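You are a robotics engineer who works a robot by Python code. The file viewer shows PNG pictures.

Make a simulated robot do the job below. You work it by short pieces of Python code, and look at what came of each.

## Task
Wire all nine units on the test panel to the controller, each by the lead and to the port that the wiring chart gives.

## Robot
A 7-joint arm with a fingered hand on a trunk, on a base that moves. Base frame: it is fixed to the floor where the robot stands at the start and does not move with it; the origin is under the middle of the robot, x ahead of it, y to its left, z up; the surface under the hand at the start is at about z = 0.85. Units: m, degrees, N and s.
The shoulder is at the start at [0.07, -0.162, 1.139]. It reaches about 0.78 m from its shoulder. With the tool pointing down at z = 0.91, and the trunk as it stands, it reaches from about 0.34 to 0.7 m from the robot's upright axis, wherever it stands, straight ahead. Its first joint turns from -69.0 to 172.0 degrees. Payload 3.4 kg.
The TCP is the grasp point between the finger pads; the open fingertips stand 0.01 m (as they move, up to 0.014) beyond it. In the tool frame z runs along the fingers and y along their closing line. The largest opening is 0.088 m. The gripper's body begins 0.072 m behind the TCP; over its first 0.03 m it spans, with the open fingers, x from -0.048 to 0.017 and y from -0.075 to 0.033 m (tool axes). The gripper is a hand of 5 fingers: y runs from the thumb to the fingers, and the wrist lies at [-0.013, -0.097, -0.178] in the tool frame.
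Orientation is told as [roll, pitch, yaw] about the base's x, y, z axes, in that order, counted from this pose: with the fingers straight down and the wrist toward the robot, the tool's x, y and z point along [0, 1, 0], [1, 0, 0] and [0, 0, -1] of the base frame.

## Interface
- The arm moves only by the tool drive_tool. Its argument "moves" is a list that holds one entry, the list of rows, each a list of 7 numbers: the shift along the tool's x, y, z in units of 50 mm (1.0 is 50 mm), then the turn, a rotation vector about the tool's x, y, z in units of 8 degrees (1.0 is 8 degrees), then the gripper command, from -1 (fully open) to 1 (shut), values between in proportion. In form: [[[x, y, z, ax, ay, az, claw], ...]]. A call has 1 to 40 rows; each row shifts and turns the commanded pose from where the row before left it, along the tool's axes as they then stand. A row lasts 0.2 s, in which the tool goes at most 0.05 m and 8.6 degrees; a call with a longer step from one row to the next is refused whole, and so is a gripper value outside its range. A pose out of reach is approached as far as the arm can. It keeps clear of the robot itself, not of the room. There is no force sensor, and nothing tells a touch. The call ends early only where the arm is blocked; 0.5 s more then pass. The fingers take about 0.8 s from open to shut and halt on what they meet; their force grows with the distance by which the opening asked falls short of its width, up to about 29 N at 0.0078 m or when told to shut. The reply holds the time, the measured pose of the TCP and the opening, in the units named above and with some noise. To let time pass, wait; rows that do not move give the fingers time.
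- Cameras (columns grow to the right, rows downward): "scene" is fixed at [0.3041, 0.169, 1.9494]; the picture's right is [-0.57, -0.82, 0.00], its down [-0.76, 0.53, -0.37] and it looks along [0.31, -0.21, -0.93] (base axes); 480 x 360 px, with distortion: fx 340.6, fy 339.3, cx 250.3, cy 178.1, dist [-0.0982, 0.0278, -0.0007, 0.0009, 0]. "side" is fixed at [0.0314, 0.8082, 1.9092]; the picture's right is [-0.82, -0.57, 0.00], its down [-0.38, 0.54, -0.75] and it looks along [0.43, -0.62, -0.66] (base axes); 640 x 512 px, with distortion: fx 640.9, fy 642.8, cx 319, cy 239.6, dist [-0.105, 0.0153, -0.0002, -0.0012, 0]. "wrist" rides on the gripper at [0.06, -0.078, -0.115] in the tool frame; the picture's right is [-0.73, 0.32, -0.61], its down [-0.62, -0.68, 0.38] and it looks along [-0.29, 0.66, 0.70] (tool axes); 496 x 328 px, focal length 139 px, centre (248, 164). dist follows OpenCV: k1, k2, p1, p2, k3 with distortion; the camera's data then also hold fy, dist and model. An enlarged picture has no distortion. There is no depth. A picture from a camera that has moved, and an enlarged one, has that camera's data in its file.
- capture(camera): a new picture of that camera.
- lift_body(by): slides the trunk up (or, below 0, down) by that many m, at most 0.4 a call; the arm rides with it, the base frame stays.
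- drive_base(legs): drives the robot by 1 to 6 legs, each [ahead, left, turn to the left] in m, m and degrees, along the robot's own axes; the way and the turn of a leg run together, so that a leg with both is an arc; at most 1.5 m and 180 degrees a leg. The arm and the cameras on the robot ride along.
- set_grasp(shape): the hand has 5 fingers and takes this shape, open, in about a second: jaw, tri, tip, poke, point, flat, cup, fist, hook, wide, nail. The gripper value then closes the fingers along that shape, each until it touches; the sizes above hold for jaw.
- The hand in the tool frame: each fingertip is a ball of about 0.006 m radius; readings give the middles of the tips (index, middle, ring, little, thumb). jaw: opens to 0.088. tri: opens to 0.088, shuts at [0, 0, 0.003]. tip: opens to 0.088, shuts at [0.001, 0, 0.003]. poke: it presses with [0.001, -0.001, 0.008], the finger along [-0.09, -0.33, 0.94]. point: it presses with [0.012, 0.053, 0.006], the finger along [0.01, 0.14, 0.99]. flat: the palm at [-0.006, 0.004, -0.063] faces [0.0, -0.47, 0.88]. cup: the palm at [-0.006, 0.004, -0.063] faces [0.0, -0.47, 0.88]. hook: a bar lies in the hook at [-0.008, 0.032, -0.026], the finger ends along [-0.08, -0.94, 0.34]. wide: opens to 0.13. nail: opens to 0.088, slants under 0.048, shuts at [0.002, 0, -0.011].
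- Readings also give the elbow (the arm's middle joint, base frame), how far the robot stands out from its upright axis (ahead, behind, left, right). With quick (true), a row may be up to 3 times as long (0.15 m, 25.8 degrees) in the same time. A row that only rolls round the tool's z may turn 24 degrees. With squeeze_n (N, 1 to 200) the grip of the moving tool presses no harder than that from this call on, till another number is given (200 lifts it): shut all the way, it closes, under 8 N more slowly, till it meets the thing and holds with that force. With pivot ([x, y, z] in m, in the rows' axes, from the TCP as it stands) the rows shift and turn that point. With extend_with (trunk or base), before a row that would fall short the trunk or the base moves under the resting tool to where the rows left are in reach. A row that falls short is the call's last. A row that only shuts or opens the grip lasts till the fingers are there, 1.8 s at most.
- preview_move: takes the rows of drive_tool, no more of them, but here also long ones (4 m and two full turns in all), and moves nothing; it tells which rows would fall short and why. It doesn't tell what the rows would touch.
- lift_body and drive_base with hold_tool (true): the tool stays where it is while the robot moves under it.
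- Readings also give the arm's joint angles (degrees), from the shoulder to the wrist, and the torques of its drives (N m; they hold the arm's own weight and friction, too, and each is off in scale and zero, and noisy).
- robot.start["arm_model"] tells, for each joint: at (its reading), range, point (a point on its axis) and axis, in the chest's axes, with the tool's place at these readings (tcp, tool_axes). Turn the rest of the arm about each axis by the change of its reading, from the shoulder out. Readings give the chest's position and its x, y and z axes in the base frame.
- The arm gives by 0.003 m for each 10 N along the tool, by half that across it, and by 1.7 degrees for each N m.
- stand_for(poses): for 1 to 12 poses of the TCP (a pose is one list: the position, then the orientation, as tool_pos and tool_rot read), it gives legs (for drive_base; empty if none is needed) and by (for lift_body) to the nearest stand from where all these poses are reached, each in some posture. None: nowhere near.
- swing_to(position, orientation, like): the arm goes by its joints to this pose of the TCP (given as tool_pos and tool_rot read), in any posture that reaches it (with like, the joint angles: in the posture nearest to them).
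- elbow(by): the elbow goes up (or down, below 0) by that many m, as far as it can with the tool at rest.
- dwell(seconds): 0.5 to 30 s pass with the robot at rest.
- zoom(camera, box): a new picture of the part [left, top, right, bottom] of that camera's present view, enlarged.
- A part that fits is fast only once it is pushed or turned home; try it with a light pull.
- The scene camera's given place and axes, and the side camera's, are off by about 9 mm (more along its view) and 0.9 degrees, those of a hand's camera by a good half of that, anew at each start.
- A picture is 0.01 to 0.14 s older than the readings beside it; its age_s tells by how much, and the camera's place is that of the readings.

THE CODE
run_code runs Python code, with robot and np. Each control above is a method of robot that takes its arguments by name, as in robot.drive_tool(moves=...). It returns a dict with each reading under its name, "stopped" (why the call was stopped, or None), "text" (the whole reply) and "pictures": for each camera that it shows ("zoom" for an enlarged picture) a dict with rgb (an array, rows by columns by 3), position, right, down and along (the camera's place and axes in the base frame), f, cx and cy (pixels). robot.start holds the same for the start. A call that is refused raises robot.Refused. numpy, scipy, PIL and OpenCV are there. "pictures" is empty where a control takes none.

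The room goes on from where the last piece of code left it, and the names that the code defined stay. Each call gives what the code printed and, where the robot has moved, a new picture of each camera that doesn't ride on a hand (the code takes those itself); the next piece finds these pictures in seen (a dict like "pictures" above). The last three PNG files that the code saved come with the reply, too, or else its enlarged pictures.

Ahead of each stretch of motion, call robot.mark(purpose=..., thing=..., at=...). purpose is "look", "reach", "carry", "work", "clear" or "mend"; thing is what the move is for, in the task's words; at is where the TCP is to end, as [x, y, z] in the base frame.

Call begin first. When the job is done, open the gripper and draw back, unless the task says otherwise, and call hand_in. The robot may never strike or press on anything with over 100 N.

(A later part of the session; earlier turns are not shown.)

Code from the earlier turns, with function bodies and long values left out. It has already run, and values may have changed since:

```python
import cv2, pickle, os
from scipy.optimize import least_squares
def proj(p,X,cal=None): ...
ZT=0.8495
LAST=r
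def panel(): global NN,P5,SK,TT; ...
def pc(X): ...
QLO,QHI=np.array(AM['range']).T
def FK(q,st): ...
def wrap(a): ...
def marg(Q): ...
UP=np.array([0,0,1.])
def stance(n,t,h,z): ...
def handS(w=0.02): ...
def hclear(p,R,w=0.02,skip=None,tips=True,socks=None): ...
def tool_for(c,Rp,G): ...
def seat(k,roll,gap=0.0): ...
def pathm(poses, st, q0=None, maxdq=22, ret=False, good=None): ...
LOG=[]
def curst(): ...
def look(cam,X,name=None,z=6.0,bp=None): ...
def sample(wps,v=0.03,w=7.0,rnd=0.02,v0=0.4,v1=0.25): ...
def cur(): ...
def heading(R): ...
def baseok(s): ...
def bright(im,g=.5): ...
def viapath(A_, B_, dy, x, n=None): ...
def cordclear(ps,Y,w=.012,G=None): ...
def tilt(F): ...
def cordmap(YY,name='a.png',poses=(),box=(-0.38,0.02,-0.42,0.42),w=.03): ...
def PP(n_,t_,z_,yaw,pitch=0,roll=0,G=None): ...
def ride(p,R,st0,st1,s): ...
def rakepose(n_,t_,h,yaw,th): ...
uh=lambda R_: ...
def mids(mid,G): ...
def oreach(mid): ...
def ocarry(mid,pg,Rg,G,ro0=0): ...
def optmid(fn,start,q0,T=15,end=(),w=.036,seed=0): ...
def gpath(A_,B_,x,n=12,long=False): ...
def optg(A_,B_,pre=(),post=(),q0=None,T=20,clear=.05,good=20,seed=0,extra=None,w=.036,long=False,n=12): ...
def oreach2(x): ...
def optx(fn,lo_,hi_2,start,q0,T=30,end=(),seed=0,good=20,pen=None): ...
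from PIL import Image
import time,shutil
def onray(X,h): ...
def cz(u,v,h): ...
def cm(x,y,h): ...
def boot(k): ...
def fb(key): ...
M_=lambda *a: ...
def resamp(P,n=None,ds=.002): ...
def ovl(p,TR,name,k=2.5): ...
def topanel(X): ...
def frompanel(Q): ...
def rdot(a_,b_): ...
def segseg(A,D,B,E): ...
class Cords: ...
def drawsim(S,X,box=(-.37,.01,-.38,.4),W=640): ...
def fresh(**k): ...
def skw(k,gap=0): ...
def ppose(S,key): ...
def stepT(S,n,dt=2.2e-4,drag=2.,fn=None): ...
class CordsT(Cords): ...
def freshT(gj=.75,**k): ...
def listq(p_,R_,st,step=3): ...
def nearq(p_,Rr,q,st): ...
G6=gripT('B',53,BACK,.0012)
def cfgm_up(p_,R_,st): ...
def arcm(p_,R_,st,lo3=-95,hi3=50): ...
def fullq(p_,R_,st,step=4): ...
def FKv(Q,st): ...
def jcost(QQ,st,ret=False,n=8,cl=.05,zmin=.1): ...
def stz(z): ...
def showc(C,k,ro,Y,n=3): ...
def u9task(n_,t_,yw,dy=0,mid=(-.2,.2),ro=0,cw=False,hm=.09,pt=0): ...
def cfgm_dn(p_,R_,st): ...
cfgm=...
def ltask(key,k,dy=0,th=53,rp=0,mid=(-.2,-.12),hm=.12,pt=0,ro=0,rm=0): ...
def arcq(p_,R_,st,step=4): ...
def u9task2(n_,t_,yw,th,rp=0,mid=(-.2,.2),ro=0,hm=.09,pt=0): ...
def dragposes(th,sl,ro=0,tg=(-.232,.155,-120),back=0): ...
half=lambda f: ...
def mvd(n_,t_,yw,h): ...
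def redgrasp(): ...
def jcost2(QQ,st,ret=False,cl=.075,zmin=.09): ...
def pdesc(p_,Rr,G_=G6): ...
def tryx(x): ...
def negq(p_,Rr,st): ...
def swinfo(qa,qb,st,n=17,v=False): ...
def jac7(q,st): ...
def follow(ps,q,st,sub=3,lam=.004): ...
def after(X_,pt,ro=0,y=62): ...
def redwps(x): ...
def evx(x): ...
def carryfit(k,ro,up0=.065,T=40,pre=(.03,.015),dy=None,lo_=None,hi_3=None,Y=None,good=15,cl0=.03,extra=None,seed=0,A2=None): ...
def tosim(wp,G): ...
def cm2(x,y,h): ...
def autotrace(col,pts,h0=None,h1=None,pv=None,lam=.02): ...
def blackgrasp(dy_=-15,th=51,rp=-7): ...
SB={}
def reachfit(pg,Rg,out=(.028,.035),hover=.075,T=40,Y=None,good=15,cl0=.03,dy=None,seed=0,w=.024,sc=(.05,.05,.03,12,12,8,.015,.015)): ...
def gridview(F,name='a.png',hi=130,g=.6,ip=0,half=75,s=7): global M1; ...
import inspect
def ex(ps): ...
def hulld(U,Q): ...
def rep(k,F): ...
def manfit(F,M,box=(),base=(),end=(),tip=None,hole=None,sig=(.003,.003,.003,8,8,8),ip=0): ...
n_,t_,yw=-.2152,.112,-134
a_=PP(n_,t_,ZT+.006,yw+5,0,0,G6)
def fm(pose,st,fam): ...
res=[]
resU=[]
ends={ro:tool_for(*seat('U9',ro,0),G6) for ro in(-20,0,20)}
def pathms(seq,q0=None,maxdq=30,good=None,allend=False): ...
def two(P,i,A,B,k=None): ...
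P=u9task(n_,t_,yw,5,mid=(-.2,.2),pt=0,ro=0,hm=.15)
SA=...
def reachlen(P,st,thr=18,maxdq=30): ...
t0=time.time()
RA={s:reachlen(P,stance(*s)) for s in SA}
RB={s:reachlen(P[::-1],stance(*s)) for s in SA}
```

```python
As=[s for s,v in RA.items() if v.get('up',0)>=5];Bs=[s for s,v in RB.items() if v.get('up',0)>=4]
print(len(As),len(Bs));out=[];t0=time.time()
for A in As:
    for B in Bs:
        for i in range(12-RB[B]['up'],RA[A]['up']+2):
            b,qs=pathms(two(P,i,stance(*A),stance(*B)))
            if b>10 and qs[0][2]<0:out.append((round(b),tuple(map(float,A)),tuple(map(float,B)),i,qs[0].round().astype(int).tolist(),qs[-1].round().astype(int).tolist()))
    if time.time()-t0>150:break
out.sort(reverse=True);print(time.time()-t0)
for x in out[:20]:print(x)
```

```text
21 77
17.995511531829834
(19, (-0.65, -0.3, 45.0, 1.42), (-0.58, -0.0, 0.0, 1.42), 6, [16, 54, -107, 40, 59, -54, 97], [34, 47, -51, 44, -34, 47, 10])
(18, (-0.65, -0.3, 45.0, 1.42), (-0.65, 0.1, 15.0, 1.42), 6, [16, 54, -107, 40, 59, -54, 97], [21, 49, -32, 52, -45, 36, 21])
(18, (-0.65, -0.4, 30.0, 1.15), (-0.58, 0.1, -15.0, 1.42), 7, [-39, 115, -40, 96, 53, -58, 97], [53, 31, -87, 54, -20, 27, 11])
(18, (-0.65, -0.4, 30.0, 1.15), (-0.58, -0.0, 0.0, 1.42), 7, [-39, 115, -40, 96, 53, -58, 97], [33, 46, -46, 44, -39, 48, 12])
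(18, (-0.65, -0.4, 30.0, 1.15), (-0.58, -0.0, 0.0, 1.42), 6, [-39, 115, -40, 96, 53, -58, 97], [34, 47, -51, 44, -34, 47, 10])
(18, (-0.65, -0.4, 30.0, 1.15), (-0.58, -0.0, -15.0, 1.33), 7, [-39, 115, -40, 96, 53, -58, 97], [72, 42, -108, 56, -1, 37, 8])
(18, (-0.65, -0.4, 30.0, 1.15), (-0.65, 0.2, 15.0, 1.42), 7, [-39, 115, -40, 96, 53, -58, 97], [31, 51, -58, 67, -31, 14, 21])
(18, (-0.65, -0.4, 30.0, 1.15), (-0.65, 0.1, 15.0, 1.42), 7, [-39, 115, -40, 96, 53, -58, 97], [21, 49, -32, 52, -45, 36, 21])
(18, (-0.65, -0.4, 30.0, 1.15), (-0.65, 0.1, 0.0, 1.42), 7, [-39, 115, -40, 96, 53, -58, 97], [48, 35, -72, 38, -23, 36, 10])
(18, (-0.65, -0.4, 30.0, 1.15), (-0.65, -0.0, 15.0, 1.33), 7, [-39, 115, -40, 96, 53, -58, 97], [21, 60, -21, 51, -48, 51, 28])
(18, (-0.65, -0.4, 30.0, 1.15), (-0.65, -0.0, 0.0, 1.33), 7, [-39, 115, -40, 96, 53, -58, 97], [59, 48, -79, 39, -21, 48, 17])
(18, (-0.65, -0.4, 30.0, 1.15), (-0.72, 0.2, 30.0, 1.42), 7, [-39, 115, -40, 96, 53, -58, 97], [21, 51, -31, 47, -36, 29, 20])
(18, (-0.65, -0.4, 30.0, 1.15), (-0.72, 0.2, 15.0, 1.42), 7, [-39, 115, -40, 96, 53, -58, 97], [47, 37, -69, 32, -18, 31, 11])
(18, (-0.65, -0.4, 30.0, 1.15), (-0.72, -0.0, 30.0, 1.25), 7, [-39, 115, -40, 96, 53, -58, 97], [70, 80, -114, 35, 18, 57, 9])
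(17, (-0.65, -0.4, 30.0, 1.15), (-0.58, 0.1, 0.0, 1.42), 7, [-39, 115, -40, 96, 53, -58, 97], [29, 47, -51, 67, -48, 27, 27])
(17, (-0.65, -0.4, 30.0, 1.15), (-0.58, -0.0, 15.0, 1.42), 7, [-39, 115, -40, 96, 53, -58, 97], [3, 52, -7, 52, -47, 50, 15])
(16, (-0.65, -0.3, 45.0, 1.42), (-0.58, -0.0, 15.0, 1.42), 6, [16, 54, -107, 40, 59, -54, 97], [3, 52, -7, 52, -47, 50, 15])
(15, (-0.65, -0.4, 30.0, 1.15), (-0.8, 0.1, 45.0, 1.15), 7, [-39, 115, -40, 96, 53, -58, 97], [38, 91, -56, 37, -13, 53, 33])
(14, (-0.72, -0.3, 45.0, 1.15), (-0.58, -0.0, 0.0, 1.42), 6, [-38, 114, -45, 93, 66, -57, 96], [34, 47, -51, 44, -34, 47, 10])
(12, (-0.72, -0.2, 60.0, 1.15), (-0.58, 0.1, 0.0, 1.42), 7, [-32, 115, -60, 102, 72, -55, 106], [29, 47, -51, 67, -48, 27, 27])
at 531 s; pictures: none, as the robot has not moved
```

```python
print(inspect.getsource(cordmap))
Xh=P5+NN*(-.14)+TT*(.08);Xh[2]=ZT+.04
ps=[look('scene',Xh,z=4),look('side',Xh,z=4)]
a_=PP(n_,t_,ZT+.006,yw+3,0,0,G6);H=handS(.024);XH=a_[0]+H[:,:3]@a_[1].T
print(np.c_[topanel(XH),H[:,3]].round(3))
ims=[]
for p in ps:
    im=bright(p['rgb'],.8);s=960/im.shape[1];im=cv2.resize(im,None,fx=s,fy=s,interpolation=cv2.INTER_CUBIC)
    for x in range(0,960,100):cv2.putText(im,str(x),(x,12),0,.4,(255,255,0));cv2.putText(im,str(x),(0,x),0,.4,(255,255,0))
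    ims.append(im[:720])
Image.fromarray(np.hstack(ims)).save('a.png');PSC=ps
```

```text
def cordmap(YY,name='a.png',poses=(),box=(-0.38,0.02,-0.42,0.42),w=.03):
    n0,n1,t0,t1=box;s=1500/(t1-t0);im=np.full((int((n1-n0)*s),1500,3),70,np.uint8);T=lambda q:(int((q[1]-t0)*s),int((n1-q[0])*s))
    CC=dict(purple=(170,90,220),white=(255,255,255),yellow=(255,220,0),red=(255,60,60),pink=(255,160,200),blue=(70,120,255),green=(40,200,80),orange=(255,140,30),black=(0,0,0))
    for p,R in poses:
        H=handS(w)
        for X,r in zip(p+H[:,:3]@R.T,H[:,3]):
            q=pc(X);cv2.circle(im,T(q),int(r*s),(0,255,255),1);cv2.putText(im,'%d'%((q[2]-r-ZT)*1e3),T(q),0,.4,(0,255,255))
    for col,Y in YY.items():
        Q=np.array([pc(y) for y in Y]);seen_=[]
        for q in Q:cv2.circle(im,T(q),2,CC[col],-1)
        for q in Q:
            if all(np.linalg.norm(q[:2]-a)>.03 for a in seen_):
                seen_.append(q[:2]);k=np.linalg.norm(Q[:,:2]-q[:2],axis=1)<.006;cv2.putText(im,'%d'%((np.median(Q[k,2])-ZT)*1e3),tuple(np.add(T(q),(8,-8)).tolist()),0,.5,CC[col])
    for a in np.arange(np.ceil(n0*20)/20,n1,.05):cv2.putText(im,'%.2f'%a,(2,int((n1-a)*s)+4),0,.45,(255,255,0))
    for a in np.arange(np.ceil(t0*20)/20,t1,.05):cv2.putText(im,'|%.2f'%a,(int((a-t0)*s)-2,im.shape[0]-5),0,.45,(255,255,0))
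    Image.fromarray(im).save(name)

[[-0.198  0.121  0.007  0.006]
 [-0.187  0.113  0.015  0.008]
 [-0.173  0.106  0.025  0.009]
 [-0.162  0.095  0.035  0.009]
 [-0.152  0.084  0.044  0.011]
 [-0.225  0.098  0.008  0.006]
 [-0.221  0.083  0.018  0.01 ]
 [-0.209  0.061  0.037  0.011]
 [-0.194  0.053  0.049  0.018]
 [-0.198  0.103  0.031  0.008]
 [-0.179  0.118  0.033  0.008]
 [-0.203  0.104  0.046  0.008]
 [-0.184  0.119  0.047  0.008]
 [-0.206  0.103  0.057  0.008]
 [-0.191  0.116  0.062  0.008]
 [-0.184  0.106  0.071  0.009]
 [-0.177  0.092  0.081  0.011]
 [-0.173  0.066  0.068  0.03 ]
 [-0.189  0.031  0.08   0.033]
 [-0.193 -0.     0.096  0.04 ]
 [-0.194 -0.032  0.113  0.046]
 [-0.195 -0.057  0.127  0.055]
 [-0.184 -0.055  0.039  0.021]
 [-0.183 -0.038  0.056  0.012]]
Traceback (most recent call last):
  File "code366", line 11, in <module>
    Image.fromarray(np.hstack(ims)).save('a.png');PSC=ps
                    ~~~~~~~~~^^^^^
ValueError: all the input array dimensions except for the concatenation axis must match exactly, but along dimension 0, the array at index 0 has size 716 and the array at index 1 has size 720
at 531 s; pictures: 3244_zoom.png, 3245_zoom.png
```

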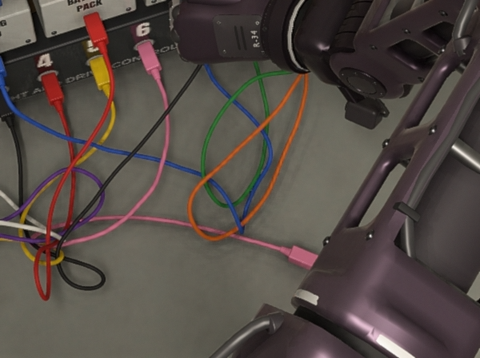

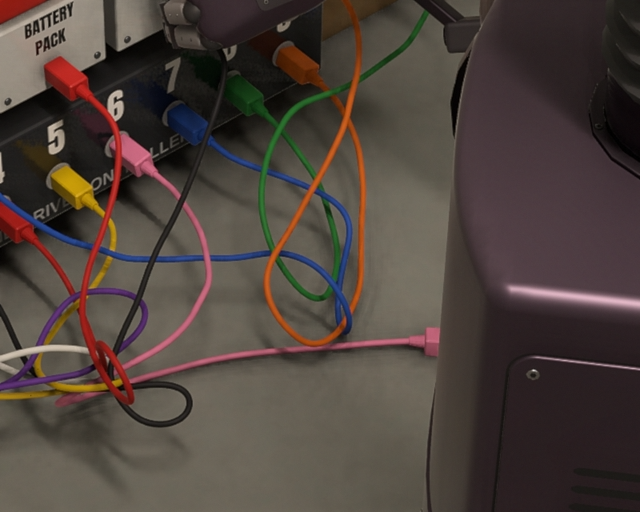

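```python
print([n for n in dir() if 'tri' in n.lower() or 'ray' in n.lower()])
def rayof(p,u):
    # by the calibrated projection: two points on the pixel's line of sight
    o=[]
    for z in (ZT,ZT+.2):
        s=least_squares(lambda x:proj(p,np.r_[x,z])-u,Xh[:2]);o.append(np.r_[s.x,z])
    d=o[1]-o[0];return o[0],d/np.linalg.norm(d)
def dens(Q,k=6):
    Q=np.array(Q,float);return np.concatenate([a+(b-a)*np.arange(k)[:,None]/k for a,b in zip(Q,Q[1:])]+[Q[-1:]])
def curve3(A,B):
    ra=[rayof(ps[0],u) for u in A];rb=[rayof(ps[1],u) for u in B]
    oa,da=dens([r[0] for r in ra]),dens([r[1] for r in ra]);ob,db=dens([r[0] for r in rb]),dens([r[1] for r in rb])
    N_=np.cross(da[:,None],db[None]);D=np.abs(((ob[None]-oa[:,None])*N_).sum(-1))/np.linalg.norm(N_,axis=-1);n,m=D.shape;Cc=np.full((n,m),9.);Cc[0]=D[0]+np.arange(m)*2e-4;bp=np.zeros((n,m),int)
    for i in range(1,n):
        for j in range(m):
            js=np.arange(max(0,j-4),j+1);c=Cc[i-1,js]+np.abs(j-js-1)*2e-4;bp[i,j]=js[c.argmin()];Cc[i,j]=c.min()+D[i,j]
    j=(Cc[-1]+(m-np.arange(m))*2e-4).argmin();X=[]
    for i in range(n-1,-1,-1):
        s=np.linalg.lstsq(np.c_[da[i],-db[j]],ob[j]-oa[i],rcond=None)[0];X.append(oa[i]+da[i]*s[0]);j=bp[i,j]
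    return np.array(X[::-1])
YY=dict(orange=curve3([(303,75),(285,100),(255,135),(225,165),(200,190),(190,210),(196,229),(212,238),(232,232),(255,205),(280,160),(298,110),(305,75)],[(358,40),(353,100),(340,145),(315,195),(285,243),(268,283),(275,318),(295,338),(318,344),(342,332),(358,290),(363,220),(358,150),(345,110),(325,85)]),
 blue=curve3([(8,95),(25,125),(70,142),(120,153),(180,166),(215,177),(235,200),(242,232),(243,222),(255,190),(270,155),(260,130),(225,95),(205,65)],[(5,200),(50,233),(100,252),(160,259),(220,257),(280,253),(320,265),(345,300),(349,325),(343,335),(338,310),(345,270),(350,230),(335,200),(290,180),(240,163),(210,140)]),
 green=curve3([(295,70),(260,78),(235,100),(212,140),(203,175),(210,198),(225,207),(245,195),(262,165),(268,120),(258,65)],[(425,15),(400,50),(350,80),(300,100),(272,135),(262,180),(268,235),(290,280),(318,298),(335,285),(337,250),(325,200),(300,155),(270,118)]),
 black=np.r_[curve3([(60,260),(85,265),(103,277),(98,288),(75,283),(58,265)],[(125,385),(160,383),(188,395),(185,415),(160,425),(135,410),(118,385)]),curve3([(60,250),(90,210),(130,155),(165,110),(195,68)],[(115,355),(135,300),(160,240),(190,185),(212,125),(222,60)])],
 red=curve3([(48,245),(36,260),(38,285),(46,300),(50,285),(50,245),(52,200),(70,165),(95,115),(108,75),(105,45)],[(95,342),(115,360),(130,385),(130,402),(110,388),(90,345),(86,290),(100,235),(116,170),(115,125),(90,95)]))
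cordmap(YY,'a.png',poses=[a_],box=(-.3,.02,-.2,.42),w=.024)
for c_,Y in YY.items():print(c_,cordclear([(*a_,0)],Y,.024))
```

```text
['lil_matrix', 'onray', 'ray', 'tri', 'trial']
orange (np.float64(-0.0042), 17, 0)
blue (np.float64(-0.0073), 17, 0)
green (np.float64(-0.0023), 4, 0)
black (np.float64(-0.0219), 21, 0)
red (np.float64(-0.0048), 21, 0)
at 531 s; pictures: a.png
```

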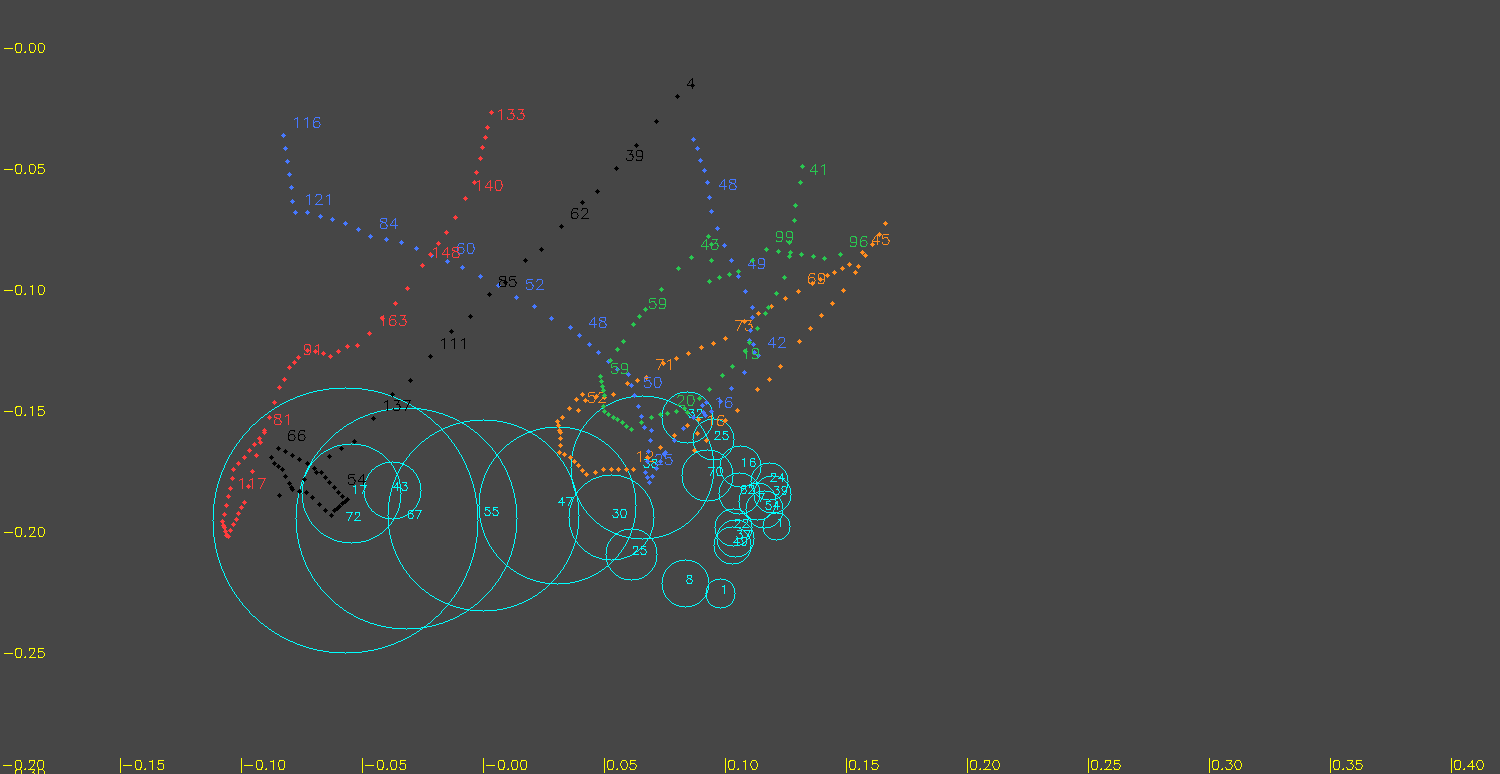

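```python
qq=topanel(SK['U6'])[0];bs=np.array([[-.035,qq[1],.134],[-.05,qq[1]-.004,.13],[-.065,.06,.12],[-.1,-.01,.1],[-.14,-.08,.07]])
def frompanel(Q):Q=np.atleast_2d(Q);X=P5+Q[:,:1]*NN+Q[:,1:2]*TT;X[:,2]=ZT+Q[:,2];return X
YY['black']=np.r_[YY['black'][:31],frompanel(dens(bs))]
YY['u78']=frompanel(np.r_[dens([[-.035,.172,.134],[-.06,.17,.125],[-.09,.14,.1],[-.13,.07,.071]]),dens([[-.035,.257,.134],[-.06,.25,.125],[-.08,.2,.105],[-.085,.13,.095]])])
YP=np.concatenate(list(YY.values())+[frompanel(SB['plan'].X[np.concatenate([SB['plan'].ix[c_] for c_ in('white','yellow','purple')])])])
for dy in(0,5,9,13,17):
    a_=PP(n_,t_,ZT+.006,yw+dy,0,0,G6);print(dy,{c_:float(cordclear([(*a_,0)],Y,.024)[0]) for c_,Y in YY.items()})
DY=9;pick=PP(n_,t_,ZT+.006,yw+DY,0,0,G6)
def carrywp(pick,x,ro,G_=G6,up0=.045):
    pa,Ra=tool_for(*seat('U9',ro,0.019),G_);A2=(pick[0]+UP*up0,pick[1]);B2=(pa-NN*.03+UP*.015,Ra)
    return [A2]+viapath(A2,B2,wrap(heading(Ra)-heading(A2[1])),x)+[(pa-NN*.012+UP*.002,Ra),(pa,Ra)],tool_for(*seat('U9',ro,-.003),G_)
def evD(v,fam=1,ret=False):
    st=stance(*v[:4]);ro=v[4]
    if not baseok(v[:2]) or v[3]>1.44 or abs(ro)>25:return -999
    Q,m=cfgm(*pick,st)
    if Q is None:return -500
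    Q=Q.reshape(-1,7);m=m.ravel();k=np.where((m>5)&(Q[:,2]*fam>30))[0]
    if not len(k):return -400
    wp,end=carrywp(pick,v[5:13],ro);ps=sample([(*pick,0)]+wp+[end],v=.04,w=9);best=(-300,)
    for sg in(1,-1):
        kk=k[Q[k,5]*sg>0]
        if not len(kk):continue
        q0=Q[kk[np.abs(Q[kk,1]-v[13]).argmin()]];Qf=follow(ps,q0,st,sub=2);mm=np.minimum(marg(Qf),Qf[:,3]-25).min();e=np.linalg.norm(FK(Qf[-1],st)[0]-end[0]);best=max(best,(min(mm,22)-1000*e,q0,Qf),key=lambda a:a[0])
    if len(best)==1:return -300
    mid=ps[3:-5];cl=min(hclear(a,b,.012)[0] for a,b,g in mid);cc=cordclear(mid[::2],YP,.012,G6)[0];L=sum(np.linalg.norm(a[0]-b[0]) for a,b in zip(ps,ps[1:]))
    s=best[0]-600*max(0,.03-cl)-300*max(0,.015-cc)-20*L
    return (s,best[0],cl,cc,L,best[1].round(),best[2][-1].round(),best[2]) if ret else s
def opt(ev,v0,sc,T,seed=0):
    rng=np.random.default_rng(seed);pop=[(ev(np.array(v,float)),np.array(v,float)) for v in v0];pop.sort(key=lambda a:-a[0]);t0=time.time()
    while time.time()-t0<T:
        v=pop[rng.integers(min(4,len(pop)))][1]+rng.normal(size=len(sc))*sc*rng.choice([.15,.4,1])*(rng.random(len(sc))<.6);pop.append((ev(v),v));pop.sort(key=lambda a:-a[0]);pop=pop[:20]
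    return pop
scD=np.array([.03,.04,8,.03,8,.04,.04,.03,10,10,8,.015,.015,6])
popD=opt(evD,[[-.79,.2,80,1.27,0,-.03,0,.03,0,0,0,0,0,20],[-.78,.17,77,1.32,10,0,0,.03,10,0,0,0,0,15],[-.74,.25,90,1.32,10,0,0,.03,10,0,0,0,0,15]],scD,120)
for s,v in popD[:3]:print(v.round(3),evD(v,ret=True)[:7])
```

```text
0 {'orange': -0.0066, 'blue': -0.0089, 'green': -0.0017, 'black': -0.0031, 'red': -0.0047, 'u78': 0.011}
5 {'orange': -0.0025, 'blue': -0.006, 'green': -0.0018, 'black': -0.011, 'red': -0.0045, 'u78': 0.0153}
9 {'orange': 0.0009, 'blue': -0.0029, 'green': 0.0006, 'black': -0.007, 'red': -0.0027, 'u78': 0.0191}
13 {'orange': 0.0044, 'blue': -0.0064, 'green': 0.0043, 'black': 0.0026, 'red': 0.0018, 'u78': 0.0232}
17 {'orange': 0.008, 'blue': -0.0085, 'green': 0.0035, 'black': 0.0134, 'red': 0.0085, 'u78': 0.0273}
[-0.688  0.2   89.073  1.346  4.755  0.022  0.024  0.014  5.039 -3.046  7.001  0.008 -0.001 11.488] (np.float64(8.66266869693833), np.float64(15.906371425263787), np.float64(0.039906057150706276), np.float64(0.0256), np.float64(0.36218513641627287), array([  42.,   12.,  114.,   62., -118.,  -66.,   44.]), array([ -48.,   24.,   97.,   45.,  112.,  -64., -151.]))
[-0.688  0.2   89.073  1.346  3.492  0.017  0.024  0.014  5.276 -3.046  7.001  0.008 -0.004 11.488] (np.float64(8.6570771914682), np.float64(15.930280860325022), np.float64(0.04445811736818285), np.float64(0.0268), np.float64(0.363660183442841), array([  42.,   12.,  114.,   62., -118.,  -66.,   44.]), array([ -47.,   23.,   99.,   47.,  109.,  -64., -150.]))
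[-0.696  0.191 87.226  1.346  1.172  0.03   0.016  0.014  5.039 -2.766  7.001  0.008  0.003 11.488] (np.float64(8.586919530975894), np.float64(15.842266548845577), np.float64(0.029934588370739458), np.float64(0.0225), np.float64(0.3608050020156679), array([  42.,   12.,  113.,   61., -119.,  -66.,   44.]), array([ -47.,   26.,   98.,   45.,  107.,  -63., -150.]))
at 531 s; pictures: none, as the robot has not moved
```

```python
print(evD(popD[0][1],ret=True)[7].round())
def followb(pose,q,A,B,k=None):
    A=np.array(A);B=np.array(B);k=k or int(max(abs(B[2]-A[2])/5,np.linalg.norm((B-A)[[0,1,3]])/.03))+1;o=[]
    for s in np.linspace(0,1,k+1)[1:]:q=follow([pose],q,list(A+(B-A)*s),sub=2)[-1];o.append(q)
    return np.array(o)
def evU(v,ret=False):
    st=stance(*v[:4]);ro=v[4];sb=stance(v[14],v[15],v[16],v[3])
    if not baseok(v[:2]) or not baseok(v[14:16]) or v[3]>1.44 or abs(ro)>25:return -999
    Q,m=cfgm(*pick,st)
    if Q is None:return -500
    Q=Q.reshape(-1,7);m=m.ravel();k=np.where((m>5)&(Q[:,2]<-25))[0]
    if not len(k):return -400
    wp,end=carrywp(pick,v[5:13],ro);ps=sample([(*pick,0)]+wp+[end],v=.04,w=9);best=(-300,);i=int(np.clip(v[17],.1,.9)*len(ps))
    for sg in(1,-1):
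        kk=k[Q[k,5]*sg>0]
        if not len(kk):continue
        q0=Q[kk[np.abs(Q[kk,1]-v[13]).argmin()]];Q1=follow(ps[:i+1],q0,st,sub=2);Q2=followb(ps[i],Q1[-1],st,sb);Q3=follow(ps[i+1:],Q2[-1],sb,sub=2);Qf=np.r_[Q1,Q2,Q3]
        mm=np.minimum(marg(Qf),Qf[:,3]-25).min();e=np.linalg.norm(FK(Qf[-1],sb)[0]-end[0])+np.linalg.norm(FK(Q1[-1],st)[0]-ps[i][0]);best=max(best,(min(mm,22)-1000*e,q0,Qf),key=lambda a:a[0])
    if len(best)==1:return -300
    mid=ps[3:-5];cl=min(hclear(a,b,.012)[0] for a,b,g in mid);cc=cordclear(mid[::2],YP,.012,G6)[0];L=sum(np.linalg.norm(a[0]-b[0]) for a,b in zip(ps,ps[1:]))
    s=best[0]-600*max(0,.03-cl)-300*max(0,.015-cc)-20*L
    return (s,best[0],cl,cc,L,best[1].round(),best[2][-1].round(),best[2]) if ret else s
scU=np.r_[scD,.03,.05,8,.08]
popU=opt(evU,[[-.65,-.3,45,1.42,0,-.03,0,.03,0,0,0,0,0,54,-.62,.05,10,f] for f in(.35,.45,.55)]+[[-.65,-.3,35,1.38,0,-.03,0,.03,0,0,0,0,0,60,-.65,.1,15,.5]],scU,120)
for s,v in popU[:3]:print(v.round(3),evU(v,ret=True)[:7])
print(evU(popU[0][1],ret=True)[7].round()[::2])
```

```text
[[  45.   10.  114.   69. -118.  -65.   40.]
 [  48.    7.  113.   79. -117.  -58.   31.]
 [  48.    5.  114.   87. -113.  -46.   22.]
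 [  49.    4.  117.   94. -105.  -33.   10.]
 [  53.    7.  125.  100.  -90.  -16.  -13.]
 [  35.   -6.  109.  106.  -44.  -38.  -45.]
 [  25.   -3.  107.  110.  -32.  -39.  -49.]
 [  13.   -5.  104.  113.  -15.  -44.  -55.]
 [   1.   -6.  101.  114.    0.  -47.  -59.]
 [ -10.   -6.   99.  112.   16.  -47.  -63.]
 [ -22.   -6.   96.  109.   33.  -44.  -69.]
 [ -34.   -5.   93.  104.   52.  -39.  -78.]
 [ -44.   -3.   89.   97.   76.  -35.  -96.]
 [ -47.    1.   91.   88.   97.  -42. -118.]
 [ -48.    6.   95.   76.  107.  -54. -133.]
 [ -48.   14.   96.   61.  111.  -62. -145.]
 [ -48.   20.   97.   51.  112.  -63. -149.]
 [ -48.   24.   97.   45.  112.  -64. -151.]]
[ -0.694  -0.272  28.369   1.403 -17.797  -0.001   0.001   0.006 -31.271  -7.986   7.279  -0.016  -0.016  50.263  -0.619   0.091  28.671   0.061] (np.float64(-7.502533314041398), np.float64(-0.1766501758499739), np.float64(0.03578680072351936), np.float64(0.0162), np.float64(0.3662941569095712), array([ 31.,  46., -90.,  39.,  33., -70.,  81.]), array([  81.,   77., -147.,   81.,  -92.,  -26.,  107.]))
[ -0.7    -0.27   27.906   1.39  -16.387  -0.004  -0.003   0.001 -28.998  -3.606   6.216  -0.016  -0.011  52.96   -0.625   0.091  25.088   0.057] (np.float64(-7.506169513278265), np.float64(-0.19601076592920427), np.float64(0.032309208967703305), np.float64(0.0156), np.float64(0.3655079373674531), array([ 34.,  48., -93.,  44.,  34., -72.,  82.]), array([  84.,   74., -147.,   81.,  -97.,  -23.,  112.]))
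[ -0.699  -0.275  27.442   1.39  -16.387   0.002   0.002   0.003 -30.214  -6.933   6.082  -0.016  -0.016  51.94   -0.62    0.091  27.542   0.045] (np.float64(-7.508557101101729), np.float64(-0.19565006459988288), np.float64(0.03313838036777761), np.float64(0.0154), np.float64(0.3656453518250923), array([ 34.,  48., -93.,  44.,  33., -72.,  81.]), array([  84.,   78., -147.,   82.,  -97.,  -24.,  111.]))
[[  33.   52.  -91.   51.   33.  -75.   83.]
 [  38.   57. -104.   64.   27.  -80.   85.]
 [  57.   48. -136.   71.   45.  -81.   99.]
 [  63.   38. -147.   75.   56.  -81.  106.]
 [  65.   31. -147.   75.   63.  -81.  108.]
 [  67.   23. -147.   75.   70.  -81.  110.]
 [  67.   14. -147.   72.   78.  -81.  110.]
 [  68.    6. -147.   66.   85.  -81.  108.]
 [  68.    1. -147.   66.   84.  -81.  104.]
 [  69.    1. -147.   75.   74.  -81.  101.]
 [  70.    3. -147.   86.   61.  -81.   99.]
 [  73.   11. -147.   99.   41.  -81.   95.]
 [  66.   45. -147.  109.  -10.  -81.   69.]
 [  52.   65. -135.   99.  -48.  -81.   63.]
 [  71.   79. -147.   97.  -65.  -51.   74.]
 [  83.   83. -147.   90.  -85.  -24.   93.]
 [  81.   77. -147.   81.  -92.  -26.  107.]]
at 531 s; pictures: none, as the robot has not moved
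```

```python
def elbowsim(q,st,by,step=3):
    q=np.array(q,float);P0,R0,_=jac7(q,st);ez=lambda q:FKv(q[None],st)[3][0];z0=ez(q)[2];out=[q.copy()];n0=None
    for i in range(150):
        J=jac7(q,st)[2];nv=np.linalg.svd(J)[2][-1]
        if n0 is None:nv*=np.sign((ez(q+nv)[2]-ez(q)[2])*by)
        else:nv*=np.sign(nv@n0)
        n0=nv;q2=follow([(P0,R0)],q+nv*step,st,sub=1)[-1]
        if marg(q2)<3 or (ez(q2)[2]-ez(q)[2])*by<=0:break
        q=q2;out.append(q.copy())
        if (ez(q)[2]-z0)/by>=1:break
    return np.array(out)
qc=np.array(LAST['joint angles']);sc_=curst();p,R_=cur();SD=stance(-.688,.2,89,1.346)
print(LAST['elbow'],pc(np.array(LAST['elbow'])))
r1=(p-NN*.03+UP*.035,R_)
for nm,(n,t,h,y,pt) in dict(a=(-.09,.09,.2,0,0),b=(-.15,.09,.22,0,0),c=(-.15,.12,.2,-30,0),d=(-.12,0,.22,20,0),e=(-.15,.05,.22,0,20),f=(-.15,.05,.22,0,-20)).items():
    r2=PP(n,t,ZT+h,y,pt,0,G6);Q1=follow(sample([(p,R_,0),r1,r2],v=.04,w=9),qc,sc_,sub=2);E=elbowsim(Q1[-1],sc_,-.6)
    print(nm,'here',Q1[-1].round(),'->',E[-1].round(),round(marg(E).min()),np.ptp(FKv(E,sc_)[3][:,2]).round(2))
    Q2=followb(r2,Q1[-1],sc_,SD);E=elbowsim(Q2[-1],SD,-.6);print('   hold',round(marg(Q2).min()),Q2[-1].round(),'->',E[-1].round(),round(marg(E).min()),np.ptp(FKv(E,SD)[3][:,2]).round(2))
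```

```text
[0.4529, -0.1821, 1.3549] [-0.2541  0.1957  1.3549]
a here [  23.  117. -101.  117.   82.   48.  -66.] -> [ 107.  144. -122.  117.  -64.   27.   57.] 3 0.19
   hold 20 [  30.  116. -118.  118.  128.   61.  -74.] -> [  90.  144. -129.  118.  152.   23. -135.] 3 0.11
b here [  22.  123. -109.  128.   81.   54.  -73.] -> [  80.  144. -122.  128.    1.   15.   -4.] 3 0.1
   hold 7 [  32.  120. -120.  132.  130.   67.  -84.] -> [  79.  144. -131.  132.  145.   36. -125.] 3 0.08
c here [  26.  117. -113.  137.  120.   66.  -92.] -> [  85.  144. -132.  137.  146.   25. -140.] 3 0.1
   hold 0 [  67.  121. -133.  136.  164.   80. -105.] -> [  67.  121. -133.  136.  164.   80. -105.] 0 0.0
d here [ 20. 119. -90. 125.  66.  40. -63.] -> [ 117.  143. -122.  125.  -70.   44.   59.] 4 0.23
   hold 15 [  30.  118. -106.  118.  115.   48.  -77.] -> [  90.  137. -124.  118.  160.   10. -148.] 4 0.12
e here [ 16. 128. -90. 131.  75.  32. -45.] -> [ 104.  144. -113.  131.  -82.   45.   98.] 3 0.23
   hold 8 [  22.  126. -101.  127.  129.   39.  -62.] -> [  59.  133. -113.  127.  160.   22. -108.] 4 0.05
f here [  28.  110. -119.  131.   89.   75. -104.] -> [  89.  144. -140.  131.   57.   22.  -83.] 3 0.08
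   hold 0 [  74.  116. -146.  131.  131.   81. -118.] -> [  74.  116. -146.  131.  131.   81. -118.] 0 0.0
at 531 s; pictures: none, as the robot has not moved
```

```python
out=[];t0=time.time()
for n in(-.1,-.17,-.24):
 for t in(-.1,0,.1,.2):
  for h in(.2,.28):
   for y in(-40,0,40):
    for pt in(-20,0,20):
     r2=PP(n,t,ZT+h,y,pt,0,G6);Q1=follow(sample([(p,R_,0),r1,r2],v=.05,w=12),qc,sc_,sub=2);m1=marg(Q1).min()
     if m1<8:continue
     for mode,q,st,m2 in (('here',Q1[-1],sc_,m1),)+tuple((('hold',Q2[-1],SD,min(m1,marg(Q2).min())) for Q2 in [followb(r2,Q1[-1],sc_,SD)])):
        if m2<8:continue
        E=elbowsim(q,st,-.6,step=5)
        if E[-1][2]>20:out.append((round(min(m2,marg(E).min())),mode,n,t,h,y,pt,q.round().astype(int).tolist(),E[-1].round().astype(int).tolist()))
print(time.time()-t0,len(out));out.sort(reverse=True)
for x in out[:25]:print(x)
r2=PP(-.12,.09,ZT+.2,0,0,0,G6);fullq(*r2,sc_,step=3)
```

```text
9.257556200027466 0
0 -31 -31 -31 -31 [   0    9   93  122   71 -112 -120] [-0.39  0.01  1.02]
3 -42 -42 -105 -105 [   9   10   98  122   64 -123 -125] [-0.35 -0.01  1.03]
6 -51 -51 -95 -95 [  19   12  104  122   55 -132 -132] [-0.31 -0.04  1.04]
9 -60 -60 -86 -86 [  28   15  109  122   43 -141 -143] [-0.27 -0.05  1.06]
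12 -66 -66 -76 -76 [  38   18  113  122   26 -147 -158] [-0.24 -0.06  1.09]
15 -69 -69 -69 -69 [  47   22  117  122    4 -150 -179] [-0.2  -0.07  1.13]
18 -67 -67 -67 -67 [  56   27  120  122  -19 -148  160] [-0.17 -0.06  1.17]
21 -62 -62 -62 -62 [  66   32  123  122  -38 -143  142] [-0.15 -0.05  1.21]
24 -54 -54 -54 -54 [  76   37  124  122  -52 -135  130] [-0.14 -0.03  1.25]
27 -45 -45 -45 -45 [  86   43  125  122  -62 -126  122] [-0.13 -0.01  1.29]
30 -35 -35 -35 -35 [  97   48  124  122  -69 -116  117] [-0.14  0.02  1.33]
33 -24 -24 -24 -24 [ 110   53  121  122  -75 -105  113] [-0.15  0.05  1.37]
36 -13 -13 -13 -13 [125  58 116 122 -79 -94 111] [-0.17  0.08  1.4 ]
39 -2 -2 -2 -2 [143  62 107 122 -84 -83 109] [-0.19  0.12  1.42]
42 6 6 9 9 [164  64  96 122 -88 -72 108] [-0.23  0.15  1.43]
45 -108 -108 20 20 [-174   64   84  122  -93  -61  108] [-0.26  0.18  1.44]
48 -88 -88 22 22 [-154   62   73  122  -98  -50  110] [-0.3   0.21  1.43]
51 -70 -70 22 22 [-136   58   64  122 -105  -39  113] [-0.34  0.23  1.42]
54 -55 -55 20 20 [-121   53   59  122 -115  -28  120] [-0.38  0.25  1.4 ]
57 -42 -42 15 15 [-108   48   56  122 -134  -19  135] [-0.42  0.26  1.37]
60 -31 -31 -9 10 [ -97   43   55  122 -173  -14  171] [-0.45  0.26  1.33]
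63 -20 -20 4 4 [ -86   37   56  122  143  -17 -148] [-0.48  0.26  1.29]
66 -11 -11 -1 -1 [ -77   32   57  122  119  -25 -128] [-0.5   0.25  1.25]
69 -1 -1 -6 -6 [ -67   27   60  122  107  -36 -119] [-0.52  0.23  1.21]
72 8 8 -11 -11 [ -58   22   63  122  100  -46 -115] [-0.52  0.21  1.17]
75 17 17 -15 -15 [ -49   18   67  122   94  -58 -113] [-0.52  0.18  1.13]
78 12 12 -18 -18 [ -39   15   72  122   90  -69 -113] [-0.51  0.15  1.09]
81 1 1 -21 -21 [ -30   12   77  122   85  -80 -113] [-0.49  0.11  1.06]
84 -10 -10 -23 -23 [ -20   10   82  122   81  -91 -115] [-0.46  0.08  1.04]
87 -21 -21 -24 -24 [ -10    9   87  122   76 -102 -117] [-0.43  0.05  1.03]
at 531 s; pictures: none, as the robot has not moved
```

```python
out=[];t0=time.time()
r2=PP(-.085,.086,ZT+.2,0,0,0,G6);Q1=follow(sample([(p,R_,0),r1,r2],v=.05,w=12),qc,sc_,sub=2);Q2=followb(r2,Q1[-1],sc_,SD);print(Q1[-1].round(),Q2[-1].round(),marg(Q2).min())
rr=ride(*r2,sc_,SD,1);print(pdesc(*rr,G6))
starts=dict(hold=(r2,Q2[-1],SD),ride=(rr,Q1[-1],SD),here=(r1,Q1[1],sc_))
for mode,(s0,q0,st) in starts.items():
 for n in(-.12,-.22):
  for t in(-.2,-.1,0,.1):
   for y in(-120,-90,-60,-30,0,40):
    for pt in(-15,15,40):
     h=.2;X_=PP(n,t,ZT+h,y,pt,0,G6);Qa=follow(sample([(*s0,0),X_],v=.05,w=12),q0,st,sub=2);m1=marg(Qa).min()
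     if m1<6 or Qa[-1][1]>100:continue
     E=elbowsim(Qa[-1],st,-.6,step=5)
     if E[-1][2]>20:out.append((round(min(m1,marg(E).min())),mode,n,t,y,pt,Qa[-1].round().astype(int).tolist(),E[-1].round().astype(int).tolist()))
print(time.time()-t0,len(out));out.sort(reverse=True)
for mode in starts:
    for x in [x for x in out if x[1]==mode][:14]:print(x)
```

```text
[  23.  117. -100.  117.   83.   47.  -66.] [  30.  115. -117.  117.  129.   60.  -73.] 20.444709157954108
(array([-0.197, -0.041,  0.204]), array([49.,  0.,  0.]))
6.56809663772583 0
at 531 s; pictures: none, as the robot has not moved
```

```python
for mode,(s0,q0,st) in starts.items():
  for n,t,y,pt in((-.15,-.2,60,0),(-.15,-.2,0,0),(-.15,-.1,0,30),(-.12,-.15,-40,15),(-.2,-.2,90,10),(-.2,.05,-120,10)):
     X_=PP(n,t,ZT+.2,y,pt,0,G6);Qa=follow(sample([(*s0,0),X_],v=.05,w=12),q0,st,sub=2);E=elbowsim(Qa[-1],st,-.6,step=5)
     print(mode,n,t,y,pt,round(marg(Qa).min()),Qa[-1].round(),E[-1].round(),FKv(E[[0,-1]],st)[3][:,2].round(2),arcm(*X_,st)[0])
# where the elbow call was used before
for i,l in enumerate(LOG):
    if i and np.abs(np.array(l['joint angles'] if isinstance(l,dict) else l[0])[2]-np.array(LOG[i-1]['joint angles'] if isinstance(l,dict) else LOG[i-1][0])[2])>90:print(i,LOG[i-1]['joint angles'],l['joint angles'],l['t'],l['elbow'],LOG[i-1]['elbow'])
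```

```text
hold -0.15 -0.2 60 0 24 [ 22.  97. -72.  86.  42.  30. -23.] [ 118.  105. -144.   86.  -16.   25.   21.] [1.36 1.3 ] -99
hold -0.15 -0.2 0 0 0 [-64. 147. -29. 110. 164.  58. -46.] [-64. 147. -29. 110. 164.  58. -46.] [1.43 1.43] -99
hold -0.15 -0.1 0 30 2 [  0. 115. -59. 113. 162.  22. -73.] [  0. 115. -59. 113. 162.  22. -73.] [1.45 1.45] -99
hold -0.12 -0.15 -40 15 0 [-66. 147. -43. 101. 164.  22.   7.] [-66. 147. -43. 101. 164.  22.   7.] [1.43 1.43] -99
hold -0.2 -0.2 90 10 24 [ -0.  90. -33.  71. -13.  57.  15.] [-11.  63.  22.  71. -65.  78.  41.] [1.33 1.21] -99
hold -0.2 0.05 -120 10 0 [ 170.  147. -147.  116.   99.   81. -172.] [ 170.  147. -147.  116.   99.   81. -172.] [1.09 1.09] -99
ride -0.15 -0.2 60 0 32 [ 18.  98. -68.  86.  44.  31. -24.] [ 117.  105. -143.   86.  -15.   25.   20.] [1.36 1.3 ] -99
ride -0.15 -0.2 0 0 0 [ -66.   81.   27.  121.  164.   59. -131.] [ -66.   81.   27.  121.  164.   59. -131.] [1.31 1.31] -99
ride -0.15 -0.1 0 30 3 [ -1. 115. -59. 113. 161.  22. -71.] [ -1. 115. -59. 113. 161.  22. -71.] [1.46 1.46] -99
ride -0.12 -0.15 -40 15 0 [-66. 147. -43. 101. 164.  22.   7.] [-66. 147. -43. 101. 164.  22.   7.] [1.43 1.43] -99
ride -0.2 -0.2 90 10 24 [ -2.  90. -32.  71. -13.  57.  15.] [-12.  64.  21.  71. -64.  77.  41.] [1.33 1.22] -99
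ride -0.2 0.05 -120 10 0 [ 170.  147. -147.  116.   97.   81. -172.] [ 170.  147. -147.  116.   97.   81. -172.] [1.09 1.09] -99
here -0.15 -0.2 60 0 23 [-21.  95. -18. 120. -10.  24.   3.] [ 110.   92. -144.  120.  -28.   26.   19.] [1.33 1.3 ] -99
here -0.15 -0.2 0 0 0 [  33.   76.  -77.  144.  163.   68. -155.] [  33.   76.  -77.  144.  163.   68. -155.] [1.24 1.24] -99
here -0.15 -0.1 0 30 4 [  -6.  116.  -44.  140.  154.   20. -101.] [  -3.  115.  -46.  140.  160.   19. -107.] [1.44 1.43] -99
here -0.12 -0.15 -40 15 0 [-66. 116.  16. 144. 164.  81. -98.] [-66. 116.  16. 144. 164.  81. -98.] [1.36 1.36] -99
here -0.2 -0.2 90 10 16 [-50. 118.   5. 114.  -5.  44.  -6.] [-61. 104.  28. 114. -29.  49.  16.] [1.4  1.34] -99
here -0.2 0.05 -120 10 0 [ 162.  147. -147.  144.  132.   81. -172.] [ 162.  147. -147.  144.  132.   81. -172.] [1.08 1.08] -99
1 [-15.9, 137.6, 38.7, 87.9, 119.4, -69.4, 27.8] [32.6, 78.4, -74.7, 84.9, -8.0, 34.6, 2.1] 8.0 [0.124, -0.4574, 1.2602] [0.1557, -0.3568, 1.5578]
55 [-27.2, 12.4, 47.9, 82.1, -84.1, 41.9, 31.1] [-0.1, 67.8, -72.3, 85.0, -84.5, 74.8, -42.9] 135.8 [0.5225, -0.2422, 1.2468] [0.3087, -0.1633, 1.1175]
65 [50.8, 26.1, -121.8, 36.6, -2.4, 68.4, -29.2] [-17.2, 12.6, 13.7, 93.8, 31.7, -18.7, -78.7] 166.4 [0.3478, -0.1201, 1.0961] [0.5926, 0.0117, 1.197]
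165 [-44.9, 43.3, 79.2, 47.0, -80.7, 58.1, 34.6] [19.6, 52.1, -90.6, 92.1, -118.0, 74.6, 92.3] 409.3 [0.4185, -0.0113, 1.1231] [0.3054, -0.1931, 1.1754]
175 [61.3, 81.5, -113.1, 105.3, -2.1, -61.2, 66.6] [-22.3, 50.2, 6.5, 105.5, -3.8, -58.5, 12.4] 435.5 [0.3669, -0.1193, 1.1337] [0.4724, -0.0657, 1.2803]
191 [-56.7, 17.3, 63.1, 93.2, 109.4, -67.3, -145.7] [57.1, 44.8, -106.1, 77.5, -39.3, 63.6, -13.7] 477.7 [0.5972, 0.008, 1.1885] [0.1763, -0.1043, 1.1542]
at 531 s; pictures: none, as the robot has not moved
```

```python
for i in list(range(160,167))+list(range(172,180))+list(range(186,192)):
    l=LOG[i];print(i,l['t'],np.round(l['joint angles']).astype(int),pc(np.array(l['elbow'])).round(2),topanel(np.array(l['tool_pos']))[0].round(2),np.round(l['tool_rot']),np.round(l['robot x, y, heading'],2),l['text'][:90].replace('\n',' '))
print(FKv(qc[None],sc_)[3],LAST['elbow'])
```

```text
Traceback (most recent call last):
  File "code374", line 2, in <module>
    l=LOG[i];print(i,l['t'],np.round(l['joint angles']).astype(int),pc(np.array(l['elbow'])).round(2),topanel(np.array(l['tool_pos']))[0].round(2),np.round(l['tool_rot']),np.round(l['robot x, y, heading'],2),l['text'][:90].replace('\n',' '))
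                                                                                                                                                                                                                ~^^^^^^^^
KeyError: 'text'
at 531 s; pictures: none, as the robot has not moved
```

```python
for i in list(range(160,167))+list(range(172,180))+list(range(186,192)):
    l=LOG[i];print(i,l['t'],np.round(l['joint angles']).astype(int),pc(np.array(l['elbow'])).round(2),topanel(np.array(l['tool_pos']))[0].round(2),np.round(l['tool_rot']),np.round(l['robot x, y, heading'],2))
print(FKv(qc[None],sc_)[3],LAST['elbow'])
```

```text
160 395.2 [-45  42  79  48 -81  58  35] [-0.4   0.25  1.18] [-0.02  0.25  0.14] [-51.  13.  77.] [ 0.02  0.09 56.1 ]
161 396.3 [-44  44  79  44 -81  59  33] [-0.39  0.24  1.18] [-0.02  0.26  0.14] [-51.  13.  78.] [ 0.02  0.09 56.1 ]
162 397.7 [-43  47  79  40 -80  60  31] [-0.38  0.23  1.18] [-0.02  0.26  0.14] [-50.  13.  78.] [ 0.02  0.09 56.1 ]
163 398.8 [-45  43  79  47 -81  58  35] [-0.39  0.24  1.18] [-0.02  0.25  0.14] [-51.  13.  77.] [ 0.02  0.09 56.1 ]
164 400.5 [-45  43  79  47 -81  58  35] [-0.39  0.24  1.18] [-0.02  0.26  0.14] [-51.  13.  77.] [ 0.02  0.09 56.1 ]
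165 409.3 [  20   52  -91   92 -118   75   92] [-0.33  0.04  1.12] [-0.42  0.06 -0.09] [  34.    9. -151.] [ 0.02  0.09 56.1 ]
166 413.1 [  21   50  -95   84 -116   68   89] [-0.34  0.03  1.12] [-0.41  0.07 -0.12] [  35.   10. -152.] [ 0.02  0.09 56.1 ]
172 425.9 [  95  122 -137   70   19   17   -4] [-0.36  0.26  1.29] [-0.02  0.17  0.14] [-52.  12.  74.] [ 0.02  0.09 56.1 ]
173 427.3 [  95  122 -137   69   19   17   -4] [-0.36  0.26  1.29] [-0.02  0.17  0.14] [-52.  12.  74.] [ 0.02  0.09 56.1 ]
174 432.8 [  61   82 -113  105   -2  -61   67] [-0.27  0.08  1.28] [-0.14 -0.13  0.09] [-47.   3.  53.] [ 0.02  0.09 56.1 ]
175 435.5 [-22  50   6 106  -4 -58  12] [-0.35  0.16  1.13] [-0.14 -0.13  0.09] [-47.   3.  53.] [ 0.02  0.09 56.1 ]
176 440.1 [  38   -1   76   62 -102  -76   34] [-0.48 -0.14  1.09] [-0.21 -0.04  0.03] [-52.  -0. -40.] [ 0.02  0.09 56.1 ]
177 443.1 [  41    1   83   54 -109  -73   40] [-0.47 -0.15  1.1 ] [-0.21 -0.05  0.01] [-52.  -0. -40.] [ 0.02  0.09 56.1 ]
178 448.3 [ -13   26   69   69   69  -53 -139] [-0.43  0.13  1.06] [-0.04  0.04  0.05] [-56.  10.  83.] [ 0.02  0.09 56.1 ]
179 449.7 [ -12   29   68   64   71  -55 -140] [-0.42  0.13  1.07] [-0.03  0.04  0.05] [-54.   9.  85.] [ 0.02  0.09 56.1 ]
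186 459.1 [ -36   20   52   98   73  -61 -105] [-0.5   0.22  1.09] [-0.22  0.01  0.03] [-30.   5.  96.] [ 0.02  0.09 56.1 ]
187 463.0 [ -34   19   50   94   74  -59 -109] [-0.5   0.21  1.08] [-0.22  0.01  0.01] [-30.   5.  96.] [ 0.02  0.09 56.1 ]
188 465.2 [ -51   29   52   71  106  -74 -156] [-0.47  0.27  1.15] [-0.24  0.15  0.01] [-30.   5. 123.] [ 0.02  0.09 56.1 ]
189 467.9 [ -57   17   63   93  109  -67 -146] [-0.53  0.3   1.15] [-0.25  0.13  0.09] [-42.   3. 111.] [ 0.02  0.09 56.1 ]
190 470.3 [ -57   17   63   93  109  -67 -146] [-0.54  0.19  1.15] [-0.21  0.19  0.09] [-42.   3.  80.] [ 0.2   0.22 25.4 ]
191 477.7 [  57   45 -106   78  -39   64  -14] [-0.16 -0.03  1.19] [-0.26 -0.27  0.03] [ -53.    4. -161.] [ 0.2   0.22 25.4 ]
[[ 0.4533 -0.1845  1.3557]] [0.4529, -0.1821, 1.3549]
at 531 s; pictures: none, as the robot has not moved
```

```python
out=[];t0=time.time();P=u9task(n_,t_,yw,9,mid=(-.17,.22),pt=5,ro=5,hm=.14)
for n in(-.7,-.76,-.82,-.88):
 for t in(0,.08,.16,.24,.32):
  for h in(55,65,75,85,95):
   for z in(1.1,1.18,1.26,1.34):
    st=stance(n,t,h,z);m=pathm(P,st,maxdq=30)
    if m<8:continue
    best=[]
    for tt,y in((.086,0),(0,20),(-.08,30),(-.15,50)):
        X_=PP(-.085-(.086-tt)*.3,tt,ZT+.2,y,0,0,G6);Qa=follow(sample([(p,R_,0),r1,X_],v=.05,w=12),qc,sc_,sub=2);Qb=followb(X_,Qa[-1],sc_,st);E=elbowsim(Qb[-1],st,-.6,step=5)
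        best.append((tt,Qb[-1][:4].round().astype(int).tolist(),E[-1][:3].round().astype(int).tolist()))
    out.append((round(m),n,t,h,z,best))
print(time.time()-t0);out.sort(reverse=True)
for x in out:print(x)
```

```text
6.893658638000488
(12, -0.76, 0.24, 95, 1.26, [(0.086, [28, 128, -109, 106], [70, 139, -111]), (0, [29, 125, -101, 102], [123, 143, -103]), (-0.08, [31, 121, -91, 99], [167, 144, -103]), (-0.15, [15, 113, -75, 84], [167, 133, -114])])
(12, -0.76, 0.24, 85, 1.26, [(0.086, [25, 124, -91, 109], [59, 127, -101]), (0, [31, 120, -85, 104], [69, 121, -100]), (-0.08, [41, 111, -80, 100], [167, 138, -123]), (-0.15, [0, 107, -45, 85], [166, 122, -139])])
(11, -0.76, 0.16, 75, 1.26, [(0.086, [25, 124, -89, 110], [66, 126, -102]), (0, [28, 119, -81, 107], [163, 144, -114]), (-0.08, [29, 112, -71, 105], [166, 138, -127]), (-0.15, [-1, 108, -41, 92], [165, 122, -143])])
(9, -0.76, 0.24, 75, 1.26, [(0.086, [18, 118, -71, 111], [36, 116, -80]), (0, [25, 111, -66, 105], [48, 108, -80]), (-0.08, [14, 102, -45, 100], [19, 101, -48]), (-0.15, [-39, 107, 2, 83], [-61, 96, 40])])
at 531 s; pictures: none, as the robot has not moved
```

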